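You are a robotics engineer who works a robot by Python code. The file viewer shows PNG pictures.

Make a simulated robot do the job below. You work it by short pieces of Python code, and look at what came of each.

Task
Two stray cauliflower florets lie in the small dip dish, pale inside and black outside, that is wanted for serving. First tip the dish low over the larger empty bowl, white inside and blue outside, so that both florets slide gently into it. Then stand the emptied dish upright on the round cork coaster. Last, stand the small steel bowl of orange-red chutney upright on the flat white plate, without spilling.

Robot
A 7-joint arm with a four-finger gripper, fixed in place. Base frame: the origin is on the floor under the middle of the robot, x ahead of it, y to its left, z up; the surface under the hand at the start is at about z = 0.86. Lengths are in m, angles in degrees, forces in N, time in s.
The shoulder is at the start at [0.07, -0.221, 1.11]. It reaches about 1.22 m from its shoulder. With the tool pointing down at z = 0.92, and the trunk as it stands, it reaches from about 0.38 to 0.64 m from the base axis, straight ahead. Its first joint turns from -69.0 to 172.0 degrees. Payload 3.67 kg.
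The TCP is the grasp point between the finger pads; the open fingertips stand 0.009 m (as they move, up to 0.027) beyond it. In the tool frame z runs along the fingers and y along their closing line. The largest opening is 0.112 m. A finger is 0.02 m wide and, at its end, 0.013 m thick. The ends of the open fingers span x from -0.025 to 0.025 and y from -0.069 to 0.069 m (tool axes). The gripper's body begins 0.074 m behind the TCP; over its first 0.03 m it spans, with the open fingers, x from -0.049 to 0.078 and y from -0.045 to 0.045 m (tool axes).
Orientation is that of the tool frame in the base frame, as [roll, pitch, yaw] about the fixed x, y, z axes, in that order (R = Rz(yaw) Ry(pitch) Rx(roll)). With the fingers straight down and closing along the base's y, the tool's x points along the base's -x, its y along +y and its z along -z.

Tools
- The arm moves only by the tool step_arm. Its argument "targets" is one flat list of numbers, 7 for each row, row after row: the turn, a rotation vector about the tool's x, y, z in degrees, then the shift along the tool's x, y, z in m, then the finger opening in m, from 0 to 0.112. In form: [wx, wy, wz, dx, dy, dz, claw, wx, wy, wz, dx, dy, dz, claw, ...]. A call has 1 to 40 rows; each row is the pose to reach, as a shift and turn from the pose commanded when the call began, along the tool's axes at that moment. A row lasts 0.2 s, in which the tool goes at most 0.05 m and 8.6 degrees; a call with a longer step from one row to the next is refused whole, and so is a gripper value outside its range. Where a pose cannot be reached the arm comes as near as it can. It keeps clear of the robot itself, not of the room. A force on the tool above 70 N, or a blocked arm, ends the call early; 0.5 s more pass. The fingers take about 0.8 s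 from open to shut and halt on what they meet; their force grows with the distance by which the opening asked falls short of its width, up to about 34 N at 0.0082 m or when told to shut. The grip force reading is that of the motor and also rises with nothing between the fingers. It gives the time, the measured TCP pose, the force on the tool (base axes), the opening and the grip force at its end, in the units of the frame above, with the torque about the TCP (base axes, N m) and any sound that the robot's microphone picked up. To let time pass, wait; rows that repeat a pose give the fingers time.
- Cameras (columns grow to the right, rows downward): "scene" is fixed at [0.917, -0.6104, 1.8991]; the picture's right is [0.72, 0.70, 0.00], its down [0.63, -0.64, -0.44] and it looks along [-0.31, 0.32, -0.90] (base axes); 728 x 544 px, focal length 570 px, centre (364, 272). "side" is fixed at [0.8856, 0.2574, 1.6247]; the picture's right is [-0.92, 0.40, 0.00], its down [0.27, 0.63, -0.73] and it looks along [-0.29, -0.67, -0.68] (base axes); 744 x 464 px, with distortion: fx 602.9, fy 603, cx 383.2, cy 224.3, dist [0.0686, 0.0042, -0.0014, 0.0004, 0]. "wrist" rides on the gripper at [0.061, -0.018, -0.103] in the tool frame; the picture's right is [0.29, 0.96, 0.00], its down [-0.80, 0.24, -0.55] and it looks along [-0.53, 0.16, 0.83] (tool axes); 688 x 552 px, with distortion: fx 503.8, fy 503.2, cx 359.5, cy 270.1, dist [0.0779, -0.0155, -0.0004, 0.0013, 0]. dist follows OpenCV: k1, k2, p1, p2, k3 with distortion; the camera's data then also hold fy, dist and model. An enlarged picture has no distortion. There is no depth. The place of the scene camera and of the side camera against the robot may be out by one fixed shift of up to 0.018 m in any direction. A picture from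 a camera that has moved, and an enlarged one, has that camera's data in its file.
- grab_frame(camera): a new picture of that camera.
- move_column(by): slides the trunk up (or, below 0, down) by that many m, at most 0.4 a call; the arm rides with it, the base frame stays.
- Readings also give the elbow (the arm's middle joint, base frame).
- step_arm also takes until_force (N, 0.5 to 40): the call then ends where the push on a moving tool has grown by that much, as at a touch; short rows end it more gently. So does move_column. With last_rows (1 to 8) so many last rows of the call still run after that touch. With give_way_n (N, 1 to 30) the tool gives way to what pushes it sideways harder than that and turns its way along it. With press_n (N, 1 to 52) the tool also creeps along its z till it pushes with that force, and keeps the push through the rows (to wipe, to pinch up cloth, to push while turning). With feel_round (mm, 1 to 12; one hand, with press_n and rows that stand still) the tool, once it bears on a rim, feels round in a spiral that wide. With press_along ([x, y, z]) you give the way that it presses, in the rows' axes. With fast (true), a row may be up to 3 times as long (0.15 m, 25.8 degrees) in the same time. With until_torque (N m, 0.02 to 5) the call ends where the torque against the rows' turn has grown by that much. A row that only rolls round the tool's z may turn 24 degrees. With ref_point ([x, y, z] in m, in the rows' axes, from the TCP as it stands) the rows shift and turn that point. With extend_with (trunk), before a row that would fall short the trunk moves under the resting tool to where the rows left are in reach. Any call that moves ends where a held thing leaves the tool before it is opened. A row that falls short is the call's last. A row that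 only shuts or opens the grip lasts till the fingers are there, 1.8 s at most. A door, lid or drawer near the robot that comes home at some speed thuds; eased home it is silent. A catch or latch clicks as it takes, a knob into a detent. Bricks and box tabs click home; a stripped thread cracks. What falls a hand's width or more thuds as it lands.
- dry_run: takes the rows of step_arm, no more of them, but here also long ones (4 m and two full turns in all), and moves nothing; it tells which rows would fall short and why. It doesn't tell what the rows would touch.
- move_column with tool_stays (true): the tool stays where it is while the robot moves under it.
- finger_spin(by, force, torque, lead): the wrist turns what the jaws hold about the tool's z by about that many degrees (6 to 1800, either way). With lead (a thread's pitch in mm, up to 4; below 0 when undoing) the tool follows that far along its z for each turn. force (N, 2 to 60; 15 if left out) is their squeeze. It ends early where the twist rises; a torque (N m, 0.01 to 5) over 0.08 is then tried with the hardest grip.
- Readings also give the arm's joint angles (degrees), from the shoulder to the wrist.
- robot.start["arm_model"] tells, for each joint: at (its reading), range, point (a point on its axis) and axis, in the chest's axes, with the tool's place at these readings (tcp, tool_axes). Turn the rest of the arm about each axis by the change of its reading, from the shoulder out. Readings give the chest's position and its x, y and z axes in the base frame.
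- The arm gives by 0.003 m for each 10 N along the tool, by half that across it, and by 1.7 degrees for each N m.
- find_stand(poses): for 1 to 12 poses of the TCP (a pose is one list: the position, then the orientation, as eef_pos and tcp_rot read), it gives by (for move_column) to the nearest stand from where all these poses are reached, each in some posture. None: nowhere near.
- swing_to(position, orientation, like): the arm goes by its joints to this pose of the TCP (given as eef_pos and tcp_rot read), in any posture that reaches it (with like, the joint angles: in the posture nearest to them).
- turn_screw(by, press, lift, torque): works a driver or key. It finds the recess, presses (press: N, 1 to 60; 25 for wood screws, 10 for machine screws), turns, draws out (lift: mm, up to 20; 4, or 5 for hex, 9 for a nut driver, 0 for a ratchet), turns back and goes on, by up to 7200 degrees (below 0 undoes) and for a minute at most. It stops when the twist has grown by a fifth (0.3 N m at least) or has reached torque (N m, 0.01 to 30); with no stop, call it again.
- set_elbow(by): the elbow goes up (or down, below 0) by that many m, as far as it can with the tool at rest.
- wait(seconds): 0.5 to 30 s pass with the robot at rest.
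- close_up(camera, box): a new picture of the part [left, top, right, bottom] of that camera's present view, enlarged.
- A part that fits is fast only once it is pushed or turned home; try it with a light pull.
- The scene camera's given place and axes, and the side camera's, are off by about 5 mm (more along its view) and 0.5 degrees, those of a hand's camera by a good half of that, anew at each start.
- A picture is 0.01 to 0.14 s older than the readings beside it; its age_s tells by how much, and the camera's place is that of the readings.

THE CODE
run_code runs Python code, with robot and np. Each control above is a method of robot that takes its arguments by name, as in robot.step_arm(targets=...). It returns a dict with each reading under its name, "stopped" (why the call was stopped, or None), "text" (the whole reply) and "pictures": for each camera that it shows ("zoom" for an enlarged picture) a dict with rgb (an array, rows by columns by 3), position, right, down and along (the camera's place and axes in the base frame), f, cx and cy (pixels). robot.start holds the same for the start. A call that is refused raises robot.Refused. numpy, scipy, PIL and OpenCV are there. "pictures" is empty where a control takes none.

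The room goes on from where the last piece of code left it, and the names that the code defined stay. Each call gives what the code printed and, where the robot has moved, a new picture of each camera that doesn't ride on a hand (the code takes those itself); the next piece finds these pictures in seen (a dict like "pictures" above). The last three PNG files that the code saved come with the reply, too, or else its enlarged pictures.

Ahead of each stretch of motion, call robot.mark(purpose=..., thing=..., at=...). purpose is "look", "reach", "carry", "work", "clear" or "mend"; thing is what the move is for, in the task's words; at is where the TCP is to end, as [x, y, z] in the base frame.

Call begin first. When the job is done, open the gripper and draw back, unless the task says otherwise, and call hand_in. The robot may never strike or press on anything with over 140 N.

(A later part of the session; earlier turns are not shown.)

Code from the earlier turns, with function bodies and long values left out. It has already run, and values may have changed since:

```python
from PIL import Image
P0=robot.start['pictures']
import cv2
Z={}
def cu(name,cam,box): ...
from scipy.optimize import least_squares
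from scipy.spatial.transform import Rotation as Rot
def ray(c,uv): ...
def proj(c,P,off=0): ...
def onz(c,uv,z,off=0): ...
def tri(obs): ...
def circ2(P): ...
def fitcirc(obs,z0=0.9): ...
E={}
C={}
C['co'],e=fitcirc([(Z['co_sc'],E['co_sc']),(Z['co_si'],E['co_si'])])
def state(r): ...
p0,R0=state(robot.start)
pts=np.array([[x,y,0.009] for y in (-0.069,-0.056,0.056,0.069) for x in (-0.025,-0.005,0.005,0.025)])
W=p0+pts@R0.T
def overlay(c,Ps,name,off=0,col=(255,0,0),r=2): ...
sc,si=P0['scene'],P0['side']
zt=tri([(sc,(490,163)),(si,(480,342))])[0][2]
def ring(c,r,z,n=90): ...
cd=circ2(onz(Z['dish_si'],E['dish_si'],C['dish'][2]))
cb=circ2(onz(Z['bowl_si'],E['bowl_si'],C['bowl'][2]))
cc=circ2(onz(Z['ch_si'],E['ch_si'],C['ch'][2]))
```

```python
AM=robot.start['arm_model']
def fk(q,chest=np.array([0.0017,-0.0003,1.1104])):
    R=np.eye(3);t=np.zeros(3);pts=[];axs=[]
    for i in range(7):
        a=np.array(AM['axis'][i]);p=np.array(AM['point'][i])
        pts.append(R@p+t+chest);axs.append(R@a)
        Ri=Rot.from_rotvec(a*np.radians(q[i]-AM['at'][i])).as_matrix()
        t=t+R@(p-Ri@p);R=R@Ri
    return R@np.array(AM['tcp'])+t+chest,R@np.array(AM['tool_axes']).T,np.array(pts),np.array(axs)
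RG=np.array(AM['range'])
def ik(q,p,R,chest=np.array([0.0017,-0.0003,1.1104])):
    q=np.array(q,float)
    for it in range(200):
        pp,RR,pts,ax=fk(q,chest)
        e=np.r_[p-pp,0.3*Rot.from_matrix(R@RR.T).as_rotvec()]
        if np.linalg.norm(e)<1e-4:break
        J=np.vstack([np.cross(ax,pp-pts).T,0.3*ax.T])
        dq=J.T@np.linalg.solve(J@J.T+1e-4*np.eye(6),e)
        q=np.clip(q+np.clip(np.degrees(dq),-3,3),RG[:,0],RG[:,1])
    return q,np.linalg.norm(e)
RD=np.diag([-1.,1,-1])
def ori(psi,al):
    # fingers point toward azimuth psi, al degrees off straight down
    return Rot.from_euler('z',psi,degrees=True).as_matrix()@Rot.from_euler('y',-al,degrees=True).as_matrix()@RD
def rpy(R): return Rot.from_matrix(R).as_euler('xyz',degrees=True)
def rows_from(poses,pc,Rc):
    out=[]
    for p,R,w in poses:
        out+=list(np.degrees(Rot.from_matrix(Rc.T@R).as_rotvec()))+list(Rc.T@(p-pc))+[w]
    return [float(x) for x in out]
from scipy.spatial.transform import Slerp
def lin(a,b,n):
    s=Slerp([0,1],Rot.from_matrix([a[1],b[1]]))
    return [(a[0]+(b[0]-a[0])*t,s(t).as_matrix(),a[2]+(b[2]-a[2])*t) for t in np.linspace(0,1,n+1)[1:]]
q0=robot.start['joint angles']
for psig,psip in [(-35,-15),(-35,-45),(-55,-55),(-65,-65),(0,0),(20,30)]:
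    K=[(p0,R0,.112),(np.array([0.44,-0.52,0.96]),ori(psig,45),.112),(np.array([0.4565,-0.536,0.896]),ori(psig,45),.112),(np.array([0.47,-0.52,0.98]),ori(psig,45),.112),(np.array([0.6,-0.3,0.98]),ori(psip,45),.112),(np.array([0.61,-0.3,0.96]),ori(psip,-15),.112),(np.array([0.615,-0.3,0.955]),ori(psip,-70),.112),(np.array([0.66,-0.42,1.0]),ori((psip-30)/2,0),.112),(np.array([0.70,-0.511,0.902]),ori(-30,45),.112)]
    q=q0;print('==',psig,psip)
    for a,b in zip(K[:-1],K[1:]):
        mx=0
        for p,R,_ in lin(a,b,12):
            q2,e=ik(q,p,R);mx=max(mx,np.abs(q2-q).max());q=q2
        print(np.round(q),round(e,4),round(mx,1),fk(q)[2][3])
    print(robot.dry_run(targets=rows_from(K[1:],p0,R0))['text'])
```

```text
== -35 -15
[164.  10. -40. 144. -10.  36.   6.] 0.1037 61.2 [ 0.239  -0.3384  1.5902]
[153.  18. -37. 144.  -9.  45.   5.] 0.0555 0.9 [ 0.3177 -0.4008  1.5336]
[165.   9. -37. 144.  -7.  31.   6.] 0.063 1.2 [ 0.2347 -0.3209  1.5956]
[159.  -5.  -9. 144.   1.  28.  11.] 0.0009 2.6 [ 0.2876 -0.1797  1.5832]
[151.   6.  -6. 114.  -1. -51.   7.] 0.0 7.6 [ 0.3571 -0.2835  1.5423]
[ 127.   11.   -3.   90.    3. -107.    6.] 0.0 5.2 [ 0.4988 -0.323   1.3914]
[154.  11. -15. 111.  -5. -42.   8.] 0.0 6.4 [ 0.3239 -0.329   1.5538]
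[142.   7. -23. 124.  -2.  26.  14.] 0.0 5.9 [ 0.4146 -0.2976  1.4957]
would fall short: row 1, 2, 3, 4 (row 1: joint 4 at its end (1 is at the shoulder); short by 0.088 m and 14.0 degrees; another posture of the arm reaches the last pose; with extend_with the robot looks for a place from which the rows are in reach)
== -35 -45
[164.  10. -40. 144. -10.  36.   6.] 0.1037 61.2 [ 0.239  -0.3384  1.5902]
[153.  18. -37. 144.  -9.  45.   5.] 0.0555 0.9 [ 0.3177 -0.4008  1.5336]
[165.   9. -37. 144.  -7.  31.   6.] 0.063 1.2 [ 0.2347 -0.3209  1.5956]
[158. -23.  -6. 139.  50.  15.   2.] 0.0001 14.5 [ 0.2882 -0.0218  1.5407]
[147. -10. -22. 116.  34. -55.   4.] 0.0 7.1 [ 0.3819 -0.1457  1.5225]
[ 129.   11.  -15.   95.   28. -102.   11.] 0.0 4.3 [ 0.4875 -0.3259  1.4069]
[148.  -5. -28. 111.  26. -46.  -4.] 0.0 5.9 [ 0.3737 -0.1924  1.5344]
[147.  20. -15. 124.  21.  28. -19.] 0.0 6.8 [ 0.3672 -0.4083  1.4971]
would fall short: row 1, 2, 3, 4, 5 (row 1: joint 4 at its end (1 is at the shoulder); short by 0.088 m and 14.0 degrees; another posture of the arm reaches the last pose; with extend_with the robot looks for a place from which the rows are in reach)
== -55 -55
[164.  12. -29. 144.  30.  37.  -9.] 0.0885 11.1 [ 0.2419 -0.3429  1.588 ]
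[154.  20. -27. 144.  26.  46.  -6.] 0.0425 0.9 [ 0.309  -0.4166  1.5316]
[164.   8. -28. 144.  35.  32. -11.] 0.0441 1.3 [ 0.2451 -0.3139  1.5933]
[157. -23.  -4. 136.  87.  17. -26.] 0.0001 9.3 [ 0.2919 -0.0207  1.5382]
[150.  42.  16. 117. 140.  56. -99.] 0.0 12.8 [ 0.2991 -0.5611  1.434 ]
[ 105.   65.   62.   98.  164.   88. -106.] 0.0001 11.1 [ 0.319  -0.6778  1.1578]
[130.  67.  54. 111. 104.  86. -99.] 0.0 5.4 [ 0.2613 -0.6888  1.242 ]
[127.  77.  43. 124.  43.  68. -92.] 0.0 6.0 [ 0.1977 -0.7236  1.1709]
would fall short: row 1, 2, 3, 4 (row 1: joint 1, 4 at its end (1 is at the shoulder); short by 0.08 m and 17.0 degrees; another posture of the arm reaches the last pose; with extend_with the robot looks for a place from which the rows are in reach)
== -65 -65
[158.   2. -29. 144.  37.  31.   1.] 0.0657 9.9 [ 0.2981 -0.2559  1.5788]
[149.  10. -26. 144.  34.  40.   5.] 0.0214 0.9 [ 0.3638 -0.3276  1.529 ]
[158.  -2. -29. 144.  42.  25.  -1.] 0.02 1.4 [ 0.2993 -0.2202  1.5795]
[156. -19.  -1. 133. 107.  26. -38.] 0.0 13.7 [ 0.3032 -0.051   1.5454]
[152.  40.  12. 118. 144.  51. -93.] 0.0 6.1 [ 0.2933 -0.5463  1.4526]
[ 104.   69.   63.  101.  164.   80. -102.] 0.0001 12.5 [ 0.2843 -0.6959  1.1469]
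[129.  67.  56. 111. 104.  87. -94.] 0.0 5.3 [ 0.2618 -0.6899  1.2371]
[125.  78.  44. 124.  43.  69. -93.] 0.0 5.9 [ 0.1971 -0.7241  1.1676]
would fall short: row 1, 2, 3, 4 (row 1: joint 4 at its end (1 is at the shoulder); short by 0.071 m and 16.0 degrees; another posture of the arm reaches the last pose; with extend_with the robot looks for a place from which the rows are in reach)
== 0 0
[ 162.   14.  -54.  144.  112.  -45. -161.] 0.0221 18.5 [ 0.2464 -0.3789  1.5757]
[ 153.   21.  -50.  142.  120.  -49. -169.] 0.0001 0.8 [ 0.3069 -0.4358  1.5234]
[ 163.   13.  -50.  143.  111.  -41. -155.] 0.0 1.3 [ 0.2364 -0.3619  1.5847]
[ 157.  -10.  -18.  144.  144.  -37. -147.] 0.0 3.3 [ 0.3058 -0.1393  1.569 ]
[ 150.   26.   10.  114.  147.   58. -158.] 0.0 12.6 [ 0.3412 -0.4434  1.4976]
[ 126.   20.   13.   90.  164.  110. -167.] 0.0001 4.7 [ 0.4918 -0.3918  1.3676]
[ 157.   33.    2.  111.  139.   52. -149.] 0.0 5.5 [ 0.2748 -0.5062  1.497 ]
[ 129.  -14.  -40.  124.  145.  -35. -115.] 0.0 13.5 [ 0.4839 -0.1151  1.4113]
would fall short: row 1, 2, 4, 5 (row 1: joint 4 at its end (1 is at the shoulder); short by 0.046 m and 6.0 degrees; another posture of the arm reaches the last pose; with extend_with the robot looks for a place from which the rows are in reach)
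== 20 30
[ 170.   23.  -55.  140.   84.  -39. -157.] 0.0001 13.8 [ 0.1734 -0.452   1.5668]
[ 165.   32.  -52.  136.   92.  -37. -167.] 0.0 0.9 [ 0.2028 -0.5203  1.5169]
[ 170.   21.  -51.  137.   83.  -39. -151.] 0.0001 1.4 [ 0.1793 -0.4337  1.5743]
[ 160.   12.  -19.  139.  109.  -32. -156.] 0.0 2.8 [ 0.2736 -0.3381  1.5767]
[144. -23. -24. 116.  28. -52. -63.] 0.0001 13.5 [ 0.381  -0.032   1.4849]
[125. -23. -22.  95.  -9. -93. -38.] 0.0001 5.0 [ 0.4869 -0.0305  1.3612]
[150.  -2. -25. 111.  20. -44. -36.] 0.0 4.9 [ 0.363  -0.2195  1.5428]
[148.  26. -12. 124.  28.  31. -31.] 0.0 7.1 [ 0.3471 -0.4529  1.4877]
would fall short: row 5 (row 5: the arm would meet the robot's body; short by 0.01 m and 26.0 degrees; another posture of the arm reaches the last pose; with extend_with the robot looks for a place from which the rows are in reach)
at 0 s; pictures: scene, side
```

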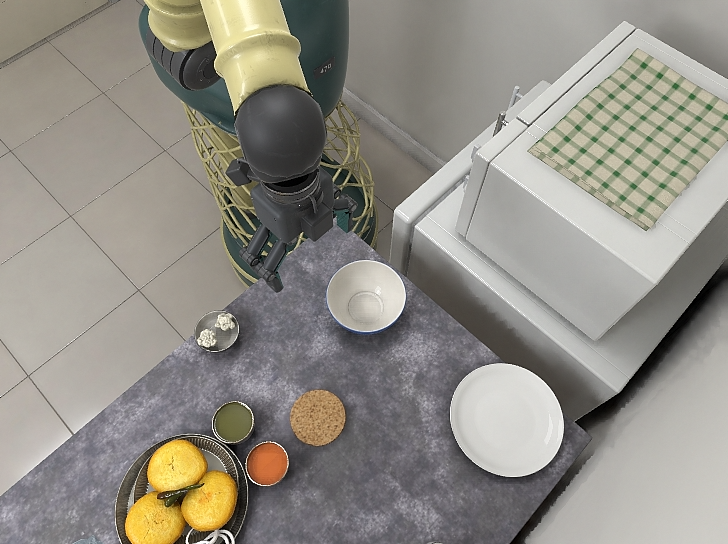

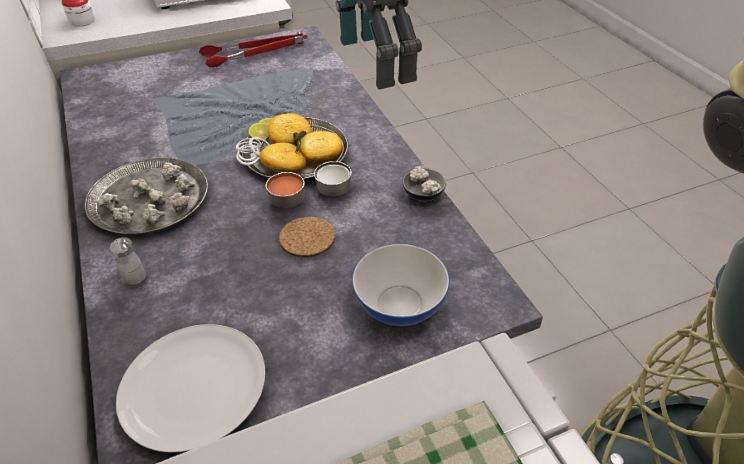

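```python
for up in (0.18,0.26):
  ch=np.array([0.0017,-0.0003,1.1104+up])
  qs=q0
  for u in np.linspace(0,up,10): qs,e=ik(qs,p0,R0,np.array([0.0017,-0.0003,1.1104+u]))
  print('UP',up,np.round(qs))
  for psig,psip in [(-35,-10),(-40,-25),(-45,-40),(-25,-10)]:
    K=[(p0,R0,.112),(np.array([0.44,-0.52,0.96]),ori(psig,45),.112),(np.array([0.4565,-0.536,0.896]),ori(psig,45),.112),(np.array([0.47,-0.52,0.98]),ori(psig,45),.112),(np.array([0.6,-0.3,0.98]),ori(psip,45),.112),(np.array([0.61,-0.3,0.96]),ori(psip,-15),.112),(np.array([0.615,-0.3,0.955]),ori(psip,-70),.112),(np.array([0.66,-0.42,1.0]),ori((psip-30)/2,0),.112),(np.array([0.70,-0.511,0.902]),ori(-30,45),.112),(np.array([0.703,-0.627,0.90]),ori(35,0),.112),(np.array([0.943,-0.281,0.91]),ori(35,0),.112)]
    q=qs;print('==',psig,psip)
    for a,b in zip(K[:-1],K[1:]):
        mx=0
        for p,R,_ in lin(a,b,12):
            q2,e=ik(q,p,R,ch);mx=max(mx,np.abs(q2-q).max());q=q2
        print(np.round(q),round(e,4),round(mx,1),fk(q,ch)[2][3])
print(robot.find_stand(poses=[[float(x) for x in list(p)+list(rpy(R))] for p,R,_ in K[1:]])['text'])
```

```text
UP 0.18 [160.   1. -22. 116.   9. -46. -28.]
== -35 -10
[145.  43. -27. 144.   0.  62. -19.] 0.0273 9.9 [ 0.3097 -0.5908  1.5709]
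[135.  49. -21. 140.  -1.  64. -20.] 0.0001 0.8 [ 0.3309 -0.6218  1.5009]
[147.  40. -25. 144.   5.  58. -20.] 0.0092 1.0 [ 0.3098 -0.5701  1.5962]
[133.  26.   4. 141.  12.  55. -26.] 0.0 2.9 [ 0.4386 -0.4436  1.5866]
[130.  -9. -17. 113.  32. -39. -26.] 0.0 9.2 [ 0.4904 -0.1519  1.5931]
[ 108.   -4.  -19.   82.   14. -100.  -13.] 0.0001 5.7 [ 0.5758 -0.1932  1.4201]
[133.  -0. -24. 111.  37. -30. -30.] 0.0 6.9 [ 0.4727 -0.2326  1.6234]
[127.  39.  -0. 117.  18.  45. -31.] 0.0 7.5 [ 0.4187 -0.5473  1.5029]
[124.  29. -16.  88.  -4. -31. -65.] 0.0 7.0 [ 0.4619 -0.4855  1.5134]
[110.   2.  -5.  64.   5. -47. -42.] 0.0001 4.0 [ 0.572  -0.2393  1.4355]
== -40 -25
[141.  39. -25. 144.   5.  63. -13.] 0.0279 10.1 [ 0.3436 -0.5622  1.5762]
[131.  44. -20. 140.   3.  65. -13.] 0.0001 0.8 [ 0.3692 -0.5906  1.5071]
[144.  36. -23. 144.   9.  59. -14.] 0.0088 1.1 [ 0.3411 -0.5405  1.6025]
[132.  19.   7. 140.  28.  59. -17.] 0.0 3.1 [ 0.4633 -0.3824  1.5945]
[127. -14. -23. 113.  47. -45. -25.] 0.0 15.8 [ 0.4961 -0.1103  1.5719]
[ 108.   -2.  -21.   84.   25. -101.   -9.] 0.0001 5.2 [ 0.5764 -0.2208  1.4207]
[130.  -6. -29. 111.  50. -35. -32.] 0.0 6.6 [ 0.4878 -0.1803  1.6018]
[126.  46.   5. 117.  21.  48. -41.] 0.0 11.9 [ 0.3869 -0.5925  1.4766]
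[123.  25. -20.  88.   9. -31. -74.] 0.0 7.3 [ 0.482  -0.4539  1.5125]
[110.  -3. -12.  64.  17. -47. -48.] 0.0001 4.0 [ 0.5735 -0.2056  1.4307]
== -45 -40
[138.  35. -23. 144.  10.  64.  -7.] 0.0261 10.2 [ 0.375  -0.5304  1.5807]
[129.  39. -18. 140.   8.  66.  -6.] 0.0 0.8 [ 0.4037 -0.5566  1.5121]
[141.  32. -22. 144.  14.  59.  -8.] 0.0061 1.1 [ 0.3701 -0.5079  1.6077]
[132.  12.   9. 137.  44.  58. -10.] 0.0 3.2 [ 0.4773 -0.3205  1.6025]
[ 129.   42.   20.  114.  127.   47. -107.] 0.0 23.4 [ 0.397  -0.563   1.5124]
[ 100.   49.   42.   87.  164.   91. -133.] 0.0001 4.6 [ 0.4319 -0.5964  1.3272]
[ 137.   50.   17.  111.  109.   51. -109.] 0.0 5.7 [ 0.3319 -0.6124  1.5165]
[123.  57.  15. 117.  24.  52. -55.] 0.0 9.8 [ 0.3366 -0.6504  1.4226]
[119.  17. -29.  88.  32. -35. -91.] 0.0 9.3 [ 0.5187 -0.3908  1.4983]
[107. -10. -25.  64.  36. -51. -58.] 0.0001 4.0 [ 0.5736 -0.1476  1.41  ]
== -25 -10
[154.  51. -34. 144.  -8.  56. -32.] 0.019 9.4 [ 0.2351 -0.6386  1.5569]
[145.  59. -28. 139.  -9.  58. -35.] 0.0001 0.8 [ 0.2443 -0.6741  1.4828]
[155.  48. -31. 144.  -3.  53. -32.] 0.0026 0.9 [ 0.2397 -0.6217  1.5791]
[132.  34.   8. 141.  15.  57. -36.] 0.0 3.8 [ 0.4183 -0.5046  1.5576]
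[128. -14. -22. 113.  41. -43. -33.] 0.0 12.1 [ 0.4934 -0.1068  1.5746]
[ 107.   -8.  -24.   82.   18. -101.  -17.] 0.0001 5.4 [ 0.5762 -0.163   1.4079]
[131.  -5. -28. 111.  48. -34. -38.] 0.0 6.6 [ 0.485  -0.1904  1.6066]
[126.  46.   5. 117.  21.  48. -41.] 0.0 11.0 [ 0.3846 -0.5955  1.4744]
[122.  25. -21.  88.  10. -31. -75.] 0.0 7.4 [ 0.4835 -0.4515  1.5123]
[109.  -3. -13.  64.  18. -47. -49.] 0.0001 4.0 [ 0.5735 -0.2031  1.4302]
UP 0.26 [155.   3. -21. 118.  10. -37. -28.]
== -35 -10
[130.  49. -19. 141.  -3.  68. -18.] 0.0 9.6 [ 0.3493 -0.6213  1.5569]
[119.  52. -12. 133.  -4.  68. -19.] 0.0 0.9 [ 0.3624 -0.6361  1.4936]
[133.  46. -18. 140.   1.  64. -19.] 0.0 1.2 [ 0.3514 -0.6055  1.5849]
[121.  29.   8. 136.   8.  62. -27.] 0.0 2.7 [ 0.4822 -0.4696  1.5744]
[122.  -8. -17. 110.  36. -34. -29.] 0.0 9.6 [ 0.5302 -0.1614  1.6111]
[100.  -4. -19.  77.  16. -98. -13.] 0.0 6.1 [ 0.589  -0.1959  1.4291]
[126.   2. -22. 109.  43. -24. -35.] 0.0001 7.4 [ 0.5118 -0.2531  1.648 ]
[115.  44.   7. 112.  15.  49. -33.] 0.0 7.9 [ 0.431  -0.5768  1.4982]
[116.  31. -13.  84.  -3. -28. -66.] 0.0 6.9 [ 0.4851 -0.4958  1.5302]
[103.   2.  -5.  59.   6. -44. -42.] 0.0 4.3 [ 0.5861 -0.2409  1.452 ]
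== -40 -25
[127.  45. -17. 141.   3.  70. -12.] 0.0 9.7 [ 0.3817 -0.5948  1.5606]
[117.  47. -11. 133.   1.  69. -12.] 0.0 0.8 [ 0.3978 -0.6075  1.498 ]
[131.  42. -17. 140.   6.  66. -13.] 0.0001 1.1 [ 0.3815 -0.5787  1.5898]
[120.  24.  11. 135.  24.  66. -19.] 0.0 2.9 [ 0.5056 -0.4241  1.5762]
[119. -14. -24. 111.  54. -42. -29.] 0.0 19.5 [ 0.5333 -0.1117  1.5862]
[ 100.   -2.  -22.   78.   28. -100.  -10.] 0.0 5.4 [ 0.5898 -0.2187  1.4273]
[123.  -5. -28. 109.  59. -31. -39.] 0.0001 7.1 [ 0.5265 -0.191   1.6233]
[113.  51.  14. 112.  17.  51. -42.] 0.0 16.3 [ 0.3956 -0.6175  1.4698]
[114.  27. -17.  84.  11. -28. -76.] 0.0 7.2 [ 0.5044 -0.465   1.529 ]
[102.  -2. -12.  59.  18. -45. -48.] 0.0 4.3 [ 0.5871 -0.2076  1.4471]
== -45 -40
[125.  40. -16. 141.   8.  70.  -6.] 0.0 9.8 [ 0.4118 -0.5655  1.5644]
[116.  42. -11. 133.   7.  70.  -6.] 0.0 0.8 [ 0.4295 -0.577   1.5018]
[129.  38. -15. 140.  11.  66.  -8.] 0.0001 1.1 [ 0.4095 -0.5491  1.5945]
[119.  19.  14. 132.  40.  67. -12.] 0.0 3.0 [ 0.5215 -0.3795  1.5811]
[ 119.   44.   25.  111.  119.   44. -104.] 0.0 18.6 [ 0.4242 -0.5729  1.525 ]
[  91.   47.   46.   81.  161.   90. -136.] 0.0 4.6 [ 0.4471 -0.5825  1.3508]
[ 128.   49.   17.  109.  105.   44. -107.] 0.0 6.2 [ 0.371  -0.6039  1.5597]
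[110.  56.  21. 112.  17.  53. -50.] 0.0 10.4 [ 0.3669 -0.6448  1.443 ]
[113.  23. -22.  84.  24. -29. -85.] 0.0 7.9 [ 0.5223 -0.4339  1.5237]
[101.  -6. -20.  59.  29. -47. -54.] 0.0 4.3 [ 0.5867 -0.1777  1.4382]
== -25 -10
[137.  57. -25. 140. -12.  62. -30.] 0.0 9.2 [ 0.2803 -0.6645  1.5491]
[127.  62. -15. 133. -13.  61. -33.] 0.0001 1.0 [ 0.279  -0.6867  1.4809]
[140.  54. -23. 139.  -8.  59. -31.] 0.0 1.2 [ 0.2864 -0.6506  1.574 ]
[119.  36.  12. 136.  10.  63. -36.] 0.0 3.7 [ 0.4577 -0.5239  1.5472]
[120. -13. -21. 110.  46. -38. -36.] 0.0 12.7 [ 0.531  -0.1203  1.5951]
[ 99.  -7. -24.  77.  20. -99. -17.] 0.0 5.8 [ 0.5882 -0.1704  1.4187]
[124.  -2. -25. 109.  53. -28. -43.] 0.0001 7.3 [ 0.521  -0.2156  1.6346]
[113.  50.  13. 112.  16.  51. -41.] 0.0 11.8 [ 0.4011 -0.6118  1.4745]
[115.  27. -16.  84.   9. -28. -74.] 0.0 7.1 [ 0.5013 -0.4702  1.5294]
[103.  -2. -11.  59.  16. -45. -47.] 0.0 4.3 [ 0.587  -0.2129  1.4483]
by: None
at 0 s; pictures: scene, side
```

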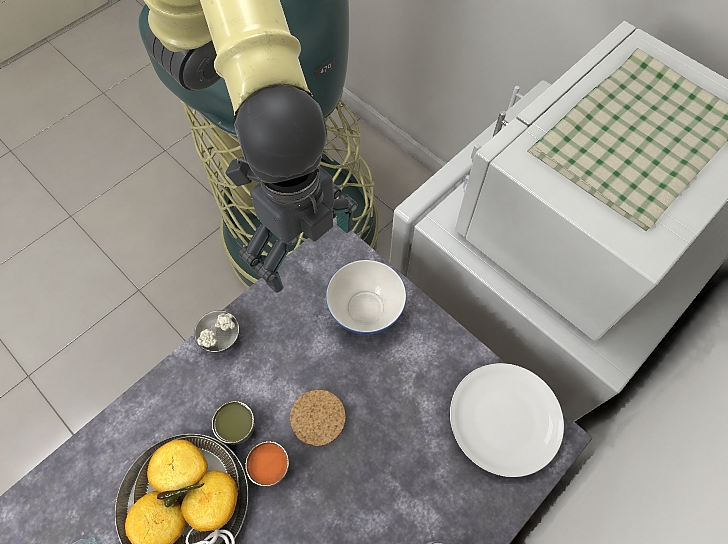

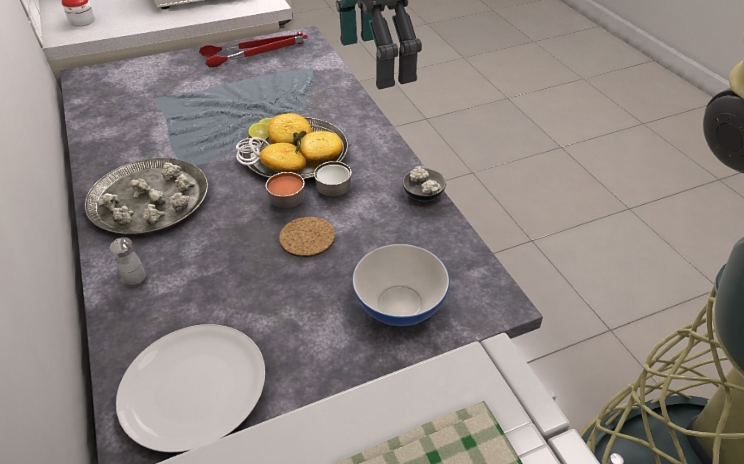

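```python
def fs(*PR):
    return robot.find_stand(poses=[[float(x) for x in list(p)+list(rpy(R))] for p,R in PR])['text']
for p,R,_ in K[1:]:
    print(p,np.round(rpy(R)),fs((p,R)))
for psi in (-60,-35,-15,0,20,45,90):
    print(psi,[(al,fs(([0.4565,-0.536,0.896],ori(psi,al)),([0.4565,-0.536,0.95],ori(psi,al)))) for al in (30,40,45)])
```

```text
[ 0.44 -0.52  0.96] [180.  45. 155.] by: -0.3
[ 0.4565 -0.536   0.896 ] [180.  45. 155.] by: 0.1
[ 0.47 -0.52  0.98] [180.  45. 155.] by: 0.2
[ 0.6  -0.3   0.98] [180.  45. 170.] by: 0.0
[ 0.61 -0.3   0.96] [180. -15. 170.] by: 0.0
[ 0.615 -0.3    0.955] [180. -70. 170.] by: 0.0
[ 0.66 -0.42  1.  ] [180.   0. 160.] by: 0.0
[ 0.7   -0.511  0.902] [-180.   45.  150.] by: 0.0
[ 0.703 -0.627  0.9  ] [-180.    0. -145.] by: 0.0
[ 0.943 -0.281  0.91 ] [-180.    0. -145.] by: 0.0
-60 [(30, 'by: 0.0'), (40, 'by: 0.2'), (45, 'by: 0.2')]
-35 [(30, 'by: 0.0'), (40, 'by: 0.2'), (45, 'by: 0.2')]
-15 [(30, 'by: 0.0'), (40, 'by: 0.1'), (45, 'by: -0.2')]
0 [(30, 'by: 0.0'), (40, 'by: 0.0'), (45, 'by: 0.0')]
20 [(30, 'by: 0.0'), (40, 'by: 0.0'), (45, 'by: 0.0')]
45 [(30, 'by: 0.0'), (40, 'by: 0.0'), (45, 'by: 0.0')]
90 [(30, 'by: 0.0'), (40, 'by: 0.0'), (45, 'by: 0.0')]
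at 0 s; pictures: scene, side
```

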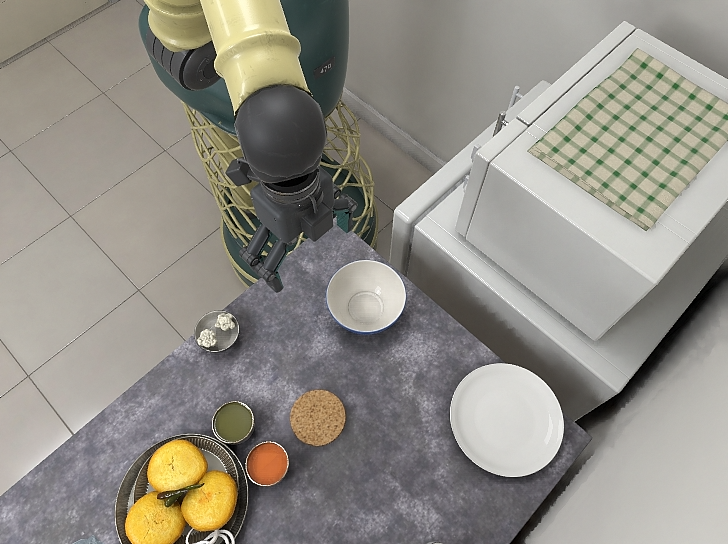

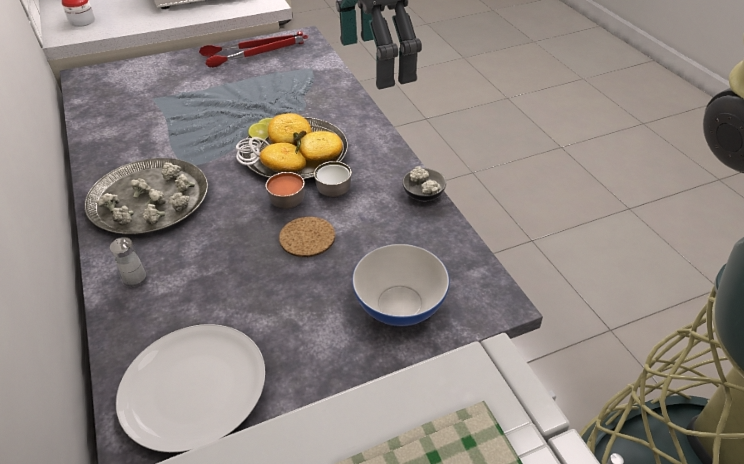

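```python
OFF=np.array([-0.004,0.001,0,0])
T={k:v+OFF for k,v in C.items()}
print(T)
robot.mark(purpose='reach',thing='small dip dish',at=[0.452,-0.533,0.90])
r=robot.move_column(by=0.26,tool_stays=True)
print(r['text'])
pc,Rc=state(r)
AL=48
Rg=ori(-30,AL)
pg=T['dish'][:3]-0.006*Rg[:,2]
K=[(pg+[0,0,0.07],ori(-28,42),.112),(pg+[0,0,0.025],Rg,.112),(pg,Rg,.112),(pg+[0.02,0.02,0.06],Rg,.112),(np.array([0.6,-0.3,0.985]),ori(-10,AL),.112),(np.array([0.61,-0.3,0.96]),ori(-10,-15),.112),(np.array([0.615,-0.3,0.955]),ori(-10,-75),.112),(np.array([0.66,-0.40,1.0]),ori(-17,0),.112),(np.array([0.70,-0.511,0.905]),ori(-25,AL),.112),(np.array([0.703,-0.627,0.90]),ori(35,0),.112),(np.array([0.943,-0.281,0.91]),ori(35,0),.112)]
print(robot.dry_run(targets=rows_from(K,pc,Rc))['text'])
```

```text
{'dish': array([ 0.4565, -0.5355,  0.8957,  0.042 ]), 'ch': array([ 0.7031, -0.6272,  0.9008,  0.0359]), 'gr': array([ 0.6093, -0.6229,  0.9015,  0.036 ]), 'bowl': array([ 0.6148, -0.3001,  0.9311,  0.0745]), 'pl': array([ 0.9428, -0.2807,  0.8794,  0.1   ]), 'co': array([ 0.7011, -0.5117,  0.8685,  0.0497])}
t: 4.5
eef_pos: [0.6108, -0.4096, 1.243]
tcp_rot: [-179.9, 0.0, -179.9]
wrist_force: [1.1, -1.0, -0.3]
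ft_torque: [0.02, 0.02, -0.02]
width: 0.112
grip_force: 0.0
joint angles: [154.8, 3.1, -20.9, 117.9, 10.1, -37.9, -28.2]
elbow: [0.3227, -0.263, 1.823]
trunk travel left (down, up): [-0.818, 0.022]
chest position: [0.0005, -0.0008, 1.367]
chest axes: [[1.0, 0.0, -0.0001], [0.0, 1.0, 0.0003], [0.0001, -0.0003, 1.0]]
every row is in reach
at 4 s; pictures: scene, side
```

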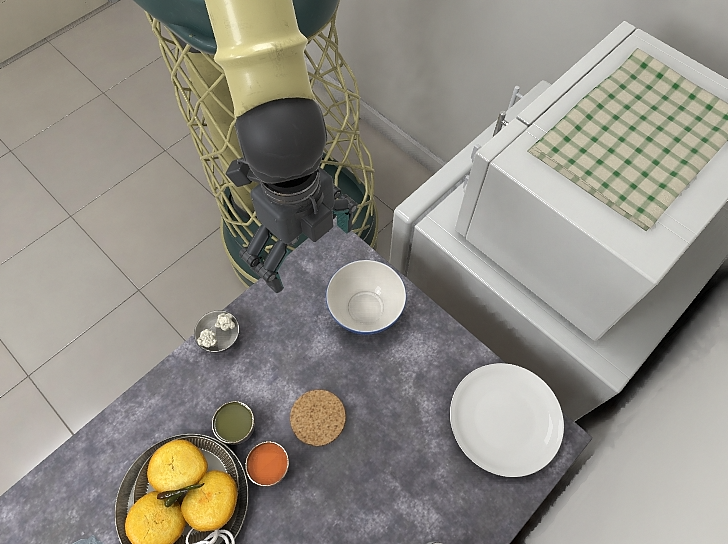

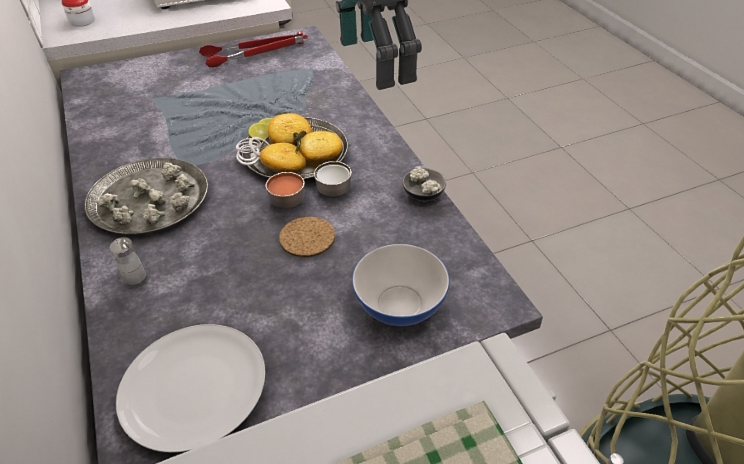

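```python
from math import comb
def bez(ctrl,m=400):
    ctrl=np.array(ctrl,float);n=len(ctrl)-1;t=np.linspace(0,1,m)[:,None]
    return sum(comb(n,i)*t**i*(1-t)**(n-i)*ctrl[i] for i in range(n+1))
def timed(path,n,ramp=0.3,wrot=0.005):
    d=np.diff(path,axis=0)
    ds=np.sqrt((d[:,:3]**2).sum(1)+wrot**2*(d[:,3:5]**2).sum(1))+1e-9
    s=np.r_[0,np.cumsum(ds)];s/=s[-1]
    t=np.linspace(0,1,2001);v=np.minimum(1,np.minimum(t,1-t)/ramp);v=np.sin(v*np.pi/2)
    u=np.cumsum(v);u/=u[-1]
    us=np.interp(np.arange(1,n+1)/n,t,u)
    return np.array([np.interp(us,s,path[:,k]) for k in range(path.shape[1])]).T
def poses(S): return [(s[:3].copy(),ori(s[3],s[4]),float(min(s[5],0.112))) for s in S]
def check(Ps,verbose=False):
    pp,RR=pc,Rc;mx=[0,0];q=np.array(last['joint angles']);mq=0;me=0
    for p,R,w in Ps:
        mx=[max(mx[0],np.linalg.norm(p-pp)),max(mx[1],np.degrees(Rot.from_matrix(R@RR.T).magnitude()))];pp,RR=p,R
        q2,e=ik(q,p,R,np.array(last['chest position']));mq=max(mq,np.abs(q2-q).max());q=q2;me=max(me,e)
        if verbose: print(p,np.round(q),round(e,4))
    t=robot.dry_run(targets=rows_from(Ps,pc,Rc))['text']
    print('steps',np.round(mx,4),'joint step',round(mq,1),'ikerr',round(me,4),t)
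    return t.startswith('every') and mx[0]<0.05 and mx[1]<8.6
def go(Ps,**kw):
    global pc,Rc,last
    r=robot.step_arm(targets=rows_from(Ps,pc,Rc),**kw);last=r
    pm,Rm=state(r)
    print(r['text'])
    if r['stopped']: pc,Rc=pm,Rm;print('STOPPED',r['stopped'])
    else:
        pc,Rc=Ps[-1][0].copy(),Ps[-1][1];print('err',pm-pc,np.degrees(Rot.from_matrix(Rm@Rc.T).as_rotvec()))
    return r
last=r
pre=pg+[-0.006,0.0035,0.028]
Ps=poses(timed(bez([[*pc,0,0,.112],[0.53,-0.50,1.12,-18,16,.112],[pre[0],pre[1],1.0,-30,42,.112],[*pre,-30,AL,.112]]),15))
if check(Ps,True):
    robot.mark(purpose='reach',thing='small dip dish',at=[float(x) for x in pg])
    r=go(Ps)
    Z['w1']=robot.grab_frame(camera='wrist')['pictures']['wrist'];Image.fromarray(Z['w1']['rgb']).save('w1.png')
    cu('g_si','side',[370,90,550,230])
```

```text
[ 0.6081 -0.4126  1.2388] [155.   3. -21. 118.  10. -37. -28.] 0.0001
[ 0.6002 -0.4211  1.2269] [155.   5. -22. 120.  11. -33. -28.] 0.0
[ 0.5881 -0.4334  1.2085] [155.   7. -23. 123.  12. -28. -29.] 0.0
[ 0.5731 -0.4476  1.1858] [155.   9. -24. 126.  13. -20. -29.] 0.0001
[ 0.5572 -0.4615  1.1614] [155.  13. -24. 129.  14. -12. -30.] 0.0
[ 0.5412 -0.4743  1.1366] [154.  18. -25. 132.  15.  -2. -31.] 0.0
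[ 0.5254 -0.4859  1.1115] [154.  23. -25. 135.  14.   8. -32.] 0.0
[ 0.5098 -0.4965  1.0859] [154.  29. -26. 137.  12.  18. -32.] 0.0001
[ 0.4947 -0.5058  1.0597] [152.  35. -26. 139.   9.  28. -31.] 0.0001
[ 0.4802 -0.514   1.0327] [150.  41. -26. 140.   5.  39. -30.] 0.0001
[ 0.4669 -0.5209  1.0046] [146.  47. -26. 140.   0.  49. -29.] 0.0
[ 0.456  -0.526   0.9765] [141.  53. -24. 140.  -4.  58. -29.] 0.0
[ 0.4493 -0.5288  0.9517] [136.  58. -21. 139.  -7.  64. -30.] 0.0
[ 0.4469 -0.5297  0.9341] [132.  61. -18. 138.  -9.  67. -31.] 0.0001
[ 0.4467 -0.5298  0.9278] [130.  62. -17. 137. -10.  68. -32.] 0.0
steps [0.0324 5.1498] joint step 10.4 ikerr 0.0001 every row is in reach
t: 7.9
eef_pos: [0.4447, -0.5299, 0.9273]
tcp_rot: [179.7, 48.1, 149.5]
wrist_force: [-0.3, 0.0, 0.3]
ft_torque: [0.01, 0.0, 0.03]
width: 0.112
grip_force: 0.0
joint angles: [130.3, 62.9, -17.0, 136.9, -9.8, 68.6, -32.3]
elbow: [0.2645, -0.6861, 1.4888]
joints allow a turn about the tool's z of: [230.0, -220.0]
trunk travel left (down, up): [-0.818, 0.022]
chest position: [0.0001, -0.0002, 1.3696]
chest axes: [[1.0, -0.0002, 0.0001], [0.0002, 1.0, 0.0007], [-0.0001, -0.0007, 1.0]]
err [-0.002  -0.0001 -0.0005] [ 0.1229 -0.1874 -0.2769]
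at 8 s; pictures: scene, side, w1.png, g_si.png
```

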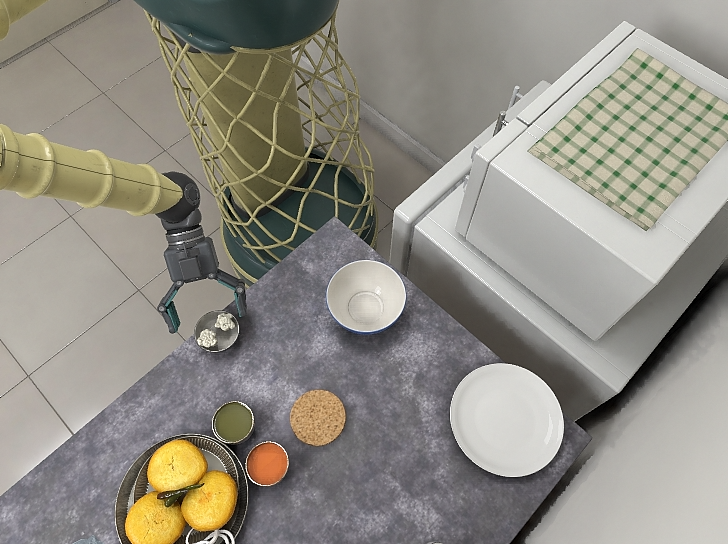

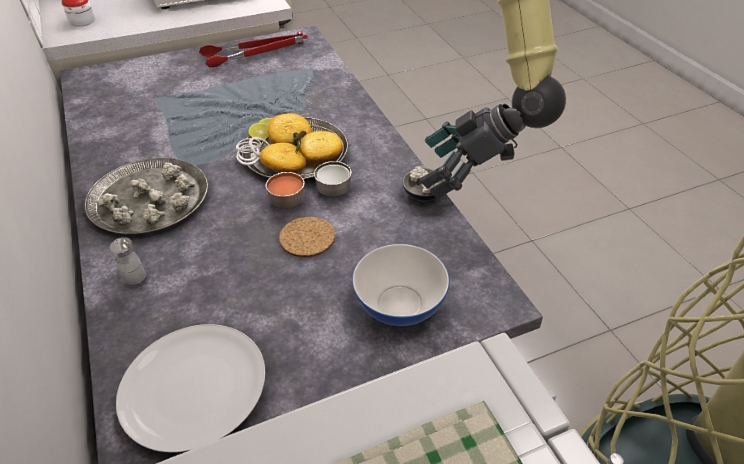

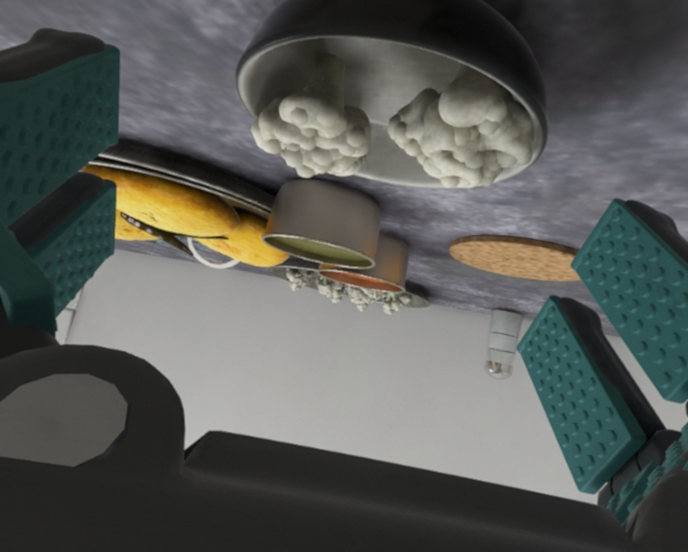

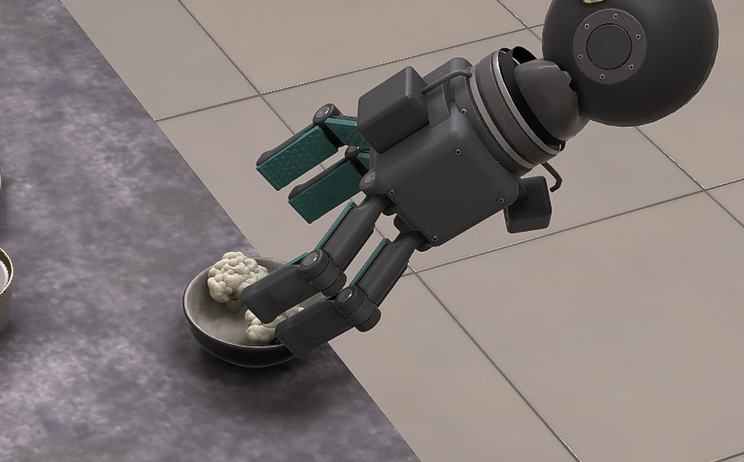

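```python
pm,Rm=state(last)
tips=np.array([[x,y,0.009] for y in (0.056,-0.056) for x in (0.025,0.005,-0.005,-0.025)])
tuv=np.array([(614,199),(571,265),(551,296),(517,347),(120,47),(118,143),(115,181),(114,250)],float)
print(proj(Z['w1'],pm+tips@Rm.T)-tuv)
d=ray(Z['w1'],tuv)@Rm;o=Rm.T@(Z['w1']['position']-pm)
print(o,o+d*((tips[:,1]-o[1])/d[:,1])[:,None])
cu('dish_w','wrist',[225,0,560,200])
cu('g_sc','scene',[140,240,280,365])
overlay(Z['g_sc'],pm+tips@Rm.T,'o1.png')
overlay(Z['g_si'],pm+tips@Rm.T,'o2.png')
overlay(Z['dish_w'],ring(T['dish'],0.042,T['dish'][2]),'o3.png',r=1)
```

```text
[[-2.8227  1.5502]
 [-2.9499  1.5764]
 [-1.6878 -0.4197]
 [-0.756   0.2962]
 [15.5226 11.9175]
 [14.0927  5.9459]
 [15.3578  6.6086]
 [12.8984  5.2922]]
[ 0.0603 -0.0181 -0.104 ] [[ 0.0257  0.056   0.0084]
 [ 0.006   0.056   0.0083]
 [-0.0046  0.056   0.0082]
 [-0.0247  0.056   0.0088]
 [ 0.0289 -0.056   0.0006]
 [ 0.0095 -0.056   0.0006]
 [ 0.0011 -0.056  -0.0005]
 [-0.0177 -0.056   0.0002]]
at 8 s; pictures: o1.png, o2.png, o3.png
```

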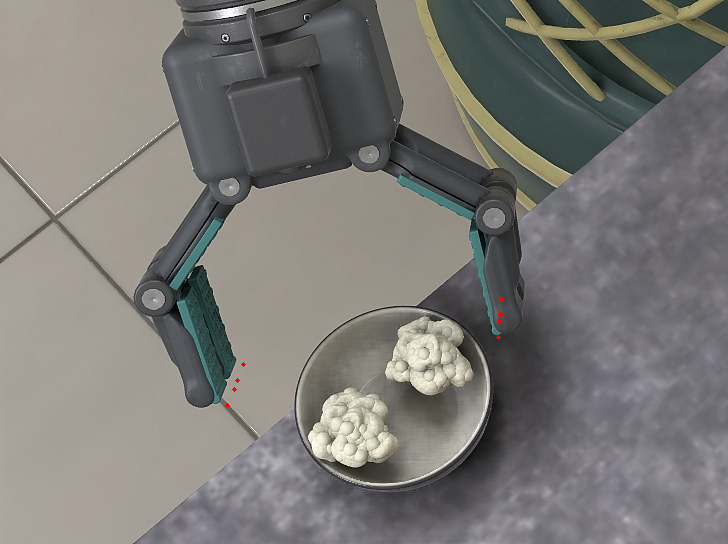

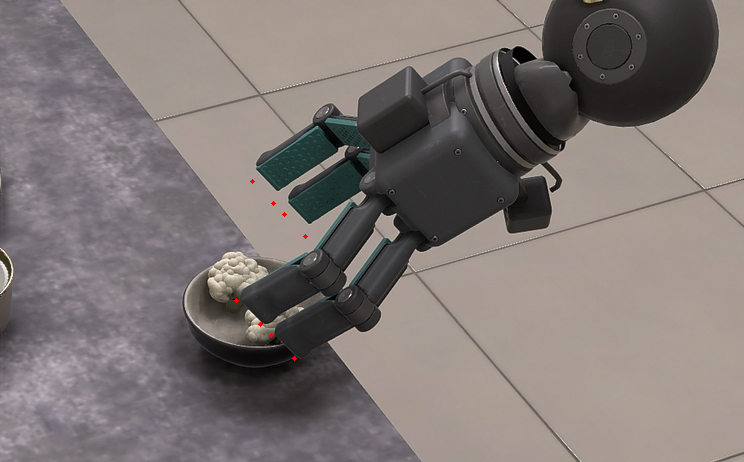

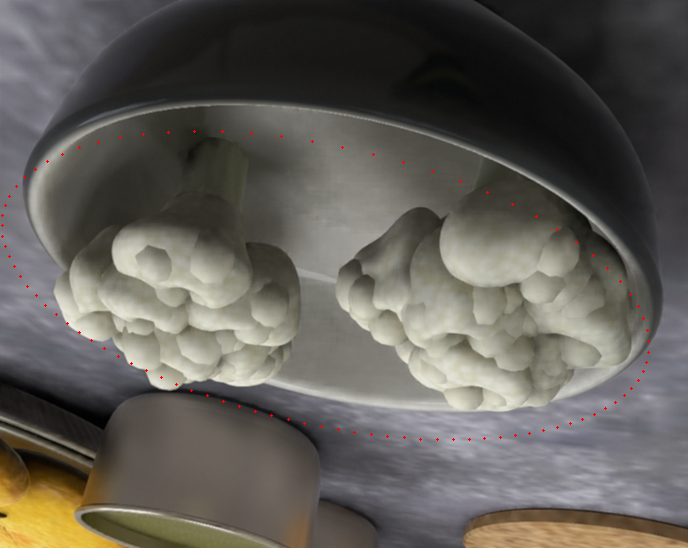

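```python
E['dish_w']=[(23,188),(35,152),(90,120),(150,103),(220,98),(300,101),(400,118),(500,152),(580,200),(635,255),(662,310),(648,362),(600,395),(400,405),(300,391),(50,262),(30,225)]
def fitr(c,uv,r,z0):
    s=least_squares(lambda x: circ2(onz(c,uv,x[0]))[2]-r,[z0]);a=circ2(onz(c,uv,s.x[0]));return np.array([a[0],a[1],s.x[0],a[2],a[3]])
print(fitr(Z['dish_w'],E['dish_w'],0.042,0.895),fitr(Z['dish_w'],E['dish_w'],0.0425,0.895),T['dish'])
cu('gr_w','wrist',[250,165,425,305]);cu('co_w1','wrist',[440,210,590,305])
overlay(Z['gr_w'],np.vstack([ring(T[k],0.036,T[k][2]) for k in ('gr','ch')]),'o1.png',r=1)
overlay(Z['co_w1'],ring(T['co'],0.0497,T['co'][2]),'o2.png',r=1)
f=fitr(Z['dish_w'],E['dish_w'],0.042,0.895)
overlay(Z['dish_w'],np.vstack([ring(f,r,f[2]-h) for r,h in [(0.042,0),(0.0395,0.01),(0.034,0.02)]]),'o3.png',r=1)
for a,b in [((222,403),(256,168)),((497,338),(241,297)),((236,361),(309,223))]:
    p,e=tri([(Z['g_sc'],a),(Z['g_si'],b)]);print(Rm.T@(p-pm),p,e)
print(pm+tips@Rm.T)
```

```text
[ 0.4591 -0.535   0.8899  0.042   0.001 ] [ 0.4605 -0.5355  0.8892  0.0425  0.001 ] [ 0.4565 -0.5355  0.8957  0.042 ]
[-0.0299 -0.0572  0.0039] [ 0.4356 -0.5908  0.9467] [np.float64(0.0019278035610883943), np.float64(0.0019278035610882415)]
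[-0.0248  0.055   0.0078] [ 0.4917 -0.4938  0.9407] [np.float64(0.0016088270962383133), np.float64(0.0016088270962382049)]
[ 0.0198 -0.0577  0.0036] [ 0.4065 -0.5743  0.91  ] [np.float64(0.0016269051183195927), np.float64(0.0016269051183196923)]
[[ 0.4643 -0.4764  0.9029]
 [ 0.4759 -0.4832  0.9178]
 [ 0.4816 -0.4866  0.9252]
 [ 0.4931 -0.4934  0.9401]
 [ 0.4079 -0.5731  0.9025]
 [ 0.4194 -0.5799  0.9174]
 [ 0.4251 -0.5833  0.9248]
 [ 0.4366 -0.5901  0.9397]]
at 8 s; pictures: o1.png, o2.png, o3.png
```

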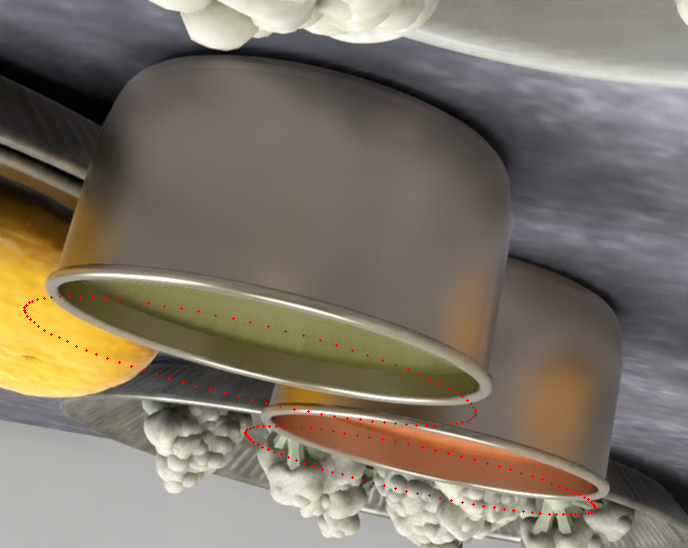

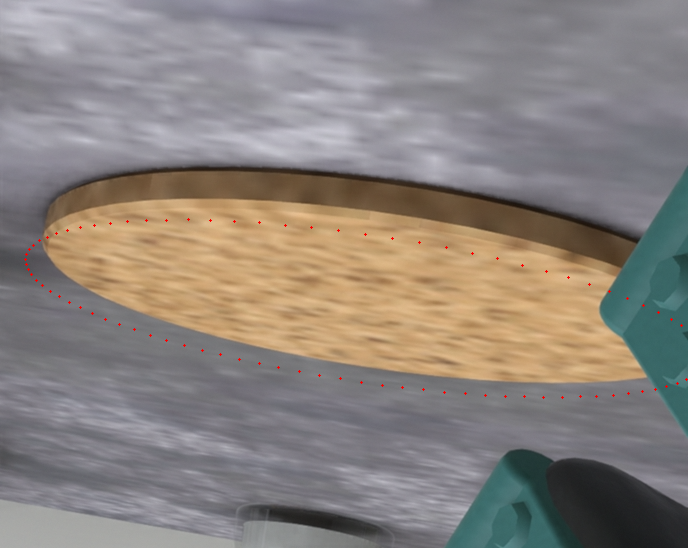

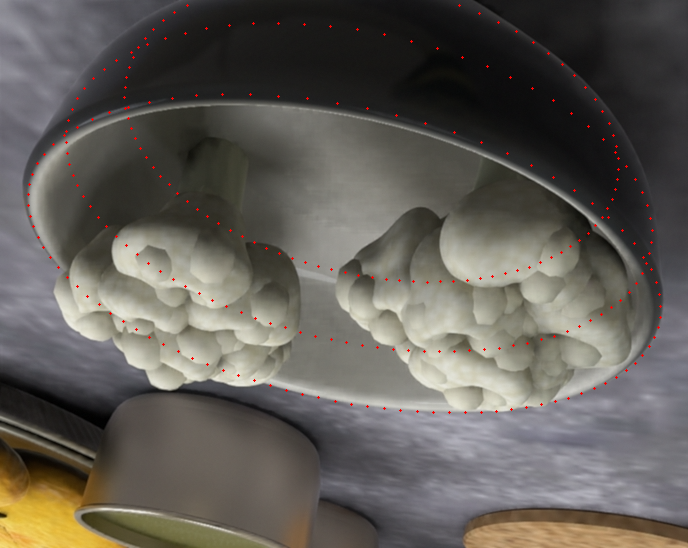

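```python
OFF=np.array([-0.002,0.0015,-0.004,0])
T={k:v+OFF for k,v in C.items()}
T['dish']=np.array([0.459,-0.535,0.891,0.042])
pg=T['dish'][:3]-0.006*Rg[:,2]
bias=np.array([0.001,0,0.0005])
tg=pg+bias
Ps=poses(timed(bez([[*pc,-30,AL,.112],[tg[0],tg[1],tg[2]+0.012,-30,AL,.108],[*tg,-30,AL,.100]]),5))
Ps+=[(tg,Rg,0.088),(tg,Rg,0.076)]
if check(Ps):
    robot.mark(purpose='reach',thing='small dip dish',at=[float(x) for x in pg])
    r=go(Ps)
    Z['w2']=robot.grab_frame(camera='wrist')['pictures']['wrist'];Image.fromarray(Z['w2']['rgb']).save('w2.png')
    cu('g_si2','side',[380,130,510,230]);cu('g_sc2','scene',[160,265,270,365])
```

```text
steps [0.0087 0.    ] joint step 2.0 ikerr 0.0001 every row is in reach
t: 11.0
eef_pos: [0.4529, -0.5305, 0.8956]
tcp_rot: [179.5, 48.0, 149.3]
wrist_force: [0.1, -0.2, 0.1]
mean force: [0.0, -0.06, 0.38]
ft_torque: [0.02, 0.01, -0.03]
width: 0.0833
grip_force: 26.8
joint angles: [123.0, 65.5, -9.9, 133.6, -10.0, 68.6, -34.0]
elbow: [0.2642, -0.6975, 1.4551]
joints allow a turn about the tool's z of: [230.0, -220.0]
trunk travel left (down, up): [-0.818, 0.022]
chest position: [0.0006, -0.0003, 1.3694]
chest axes: [[1.0, 0.0, -0.0002], [0.0, 1.0, 0.0008], [0.0002, -0.0008, 1.0]]
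err [-0.0032  0.0023  0.0001] [ 0.2887 -0.169  -0.3284]
at 11 s; pictures: scene, side, w2.png, g_si2.png, g_sc2.png
```

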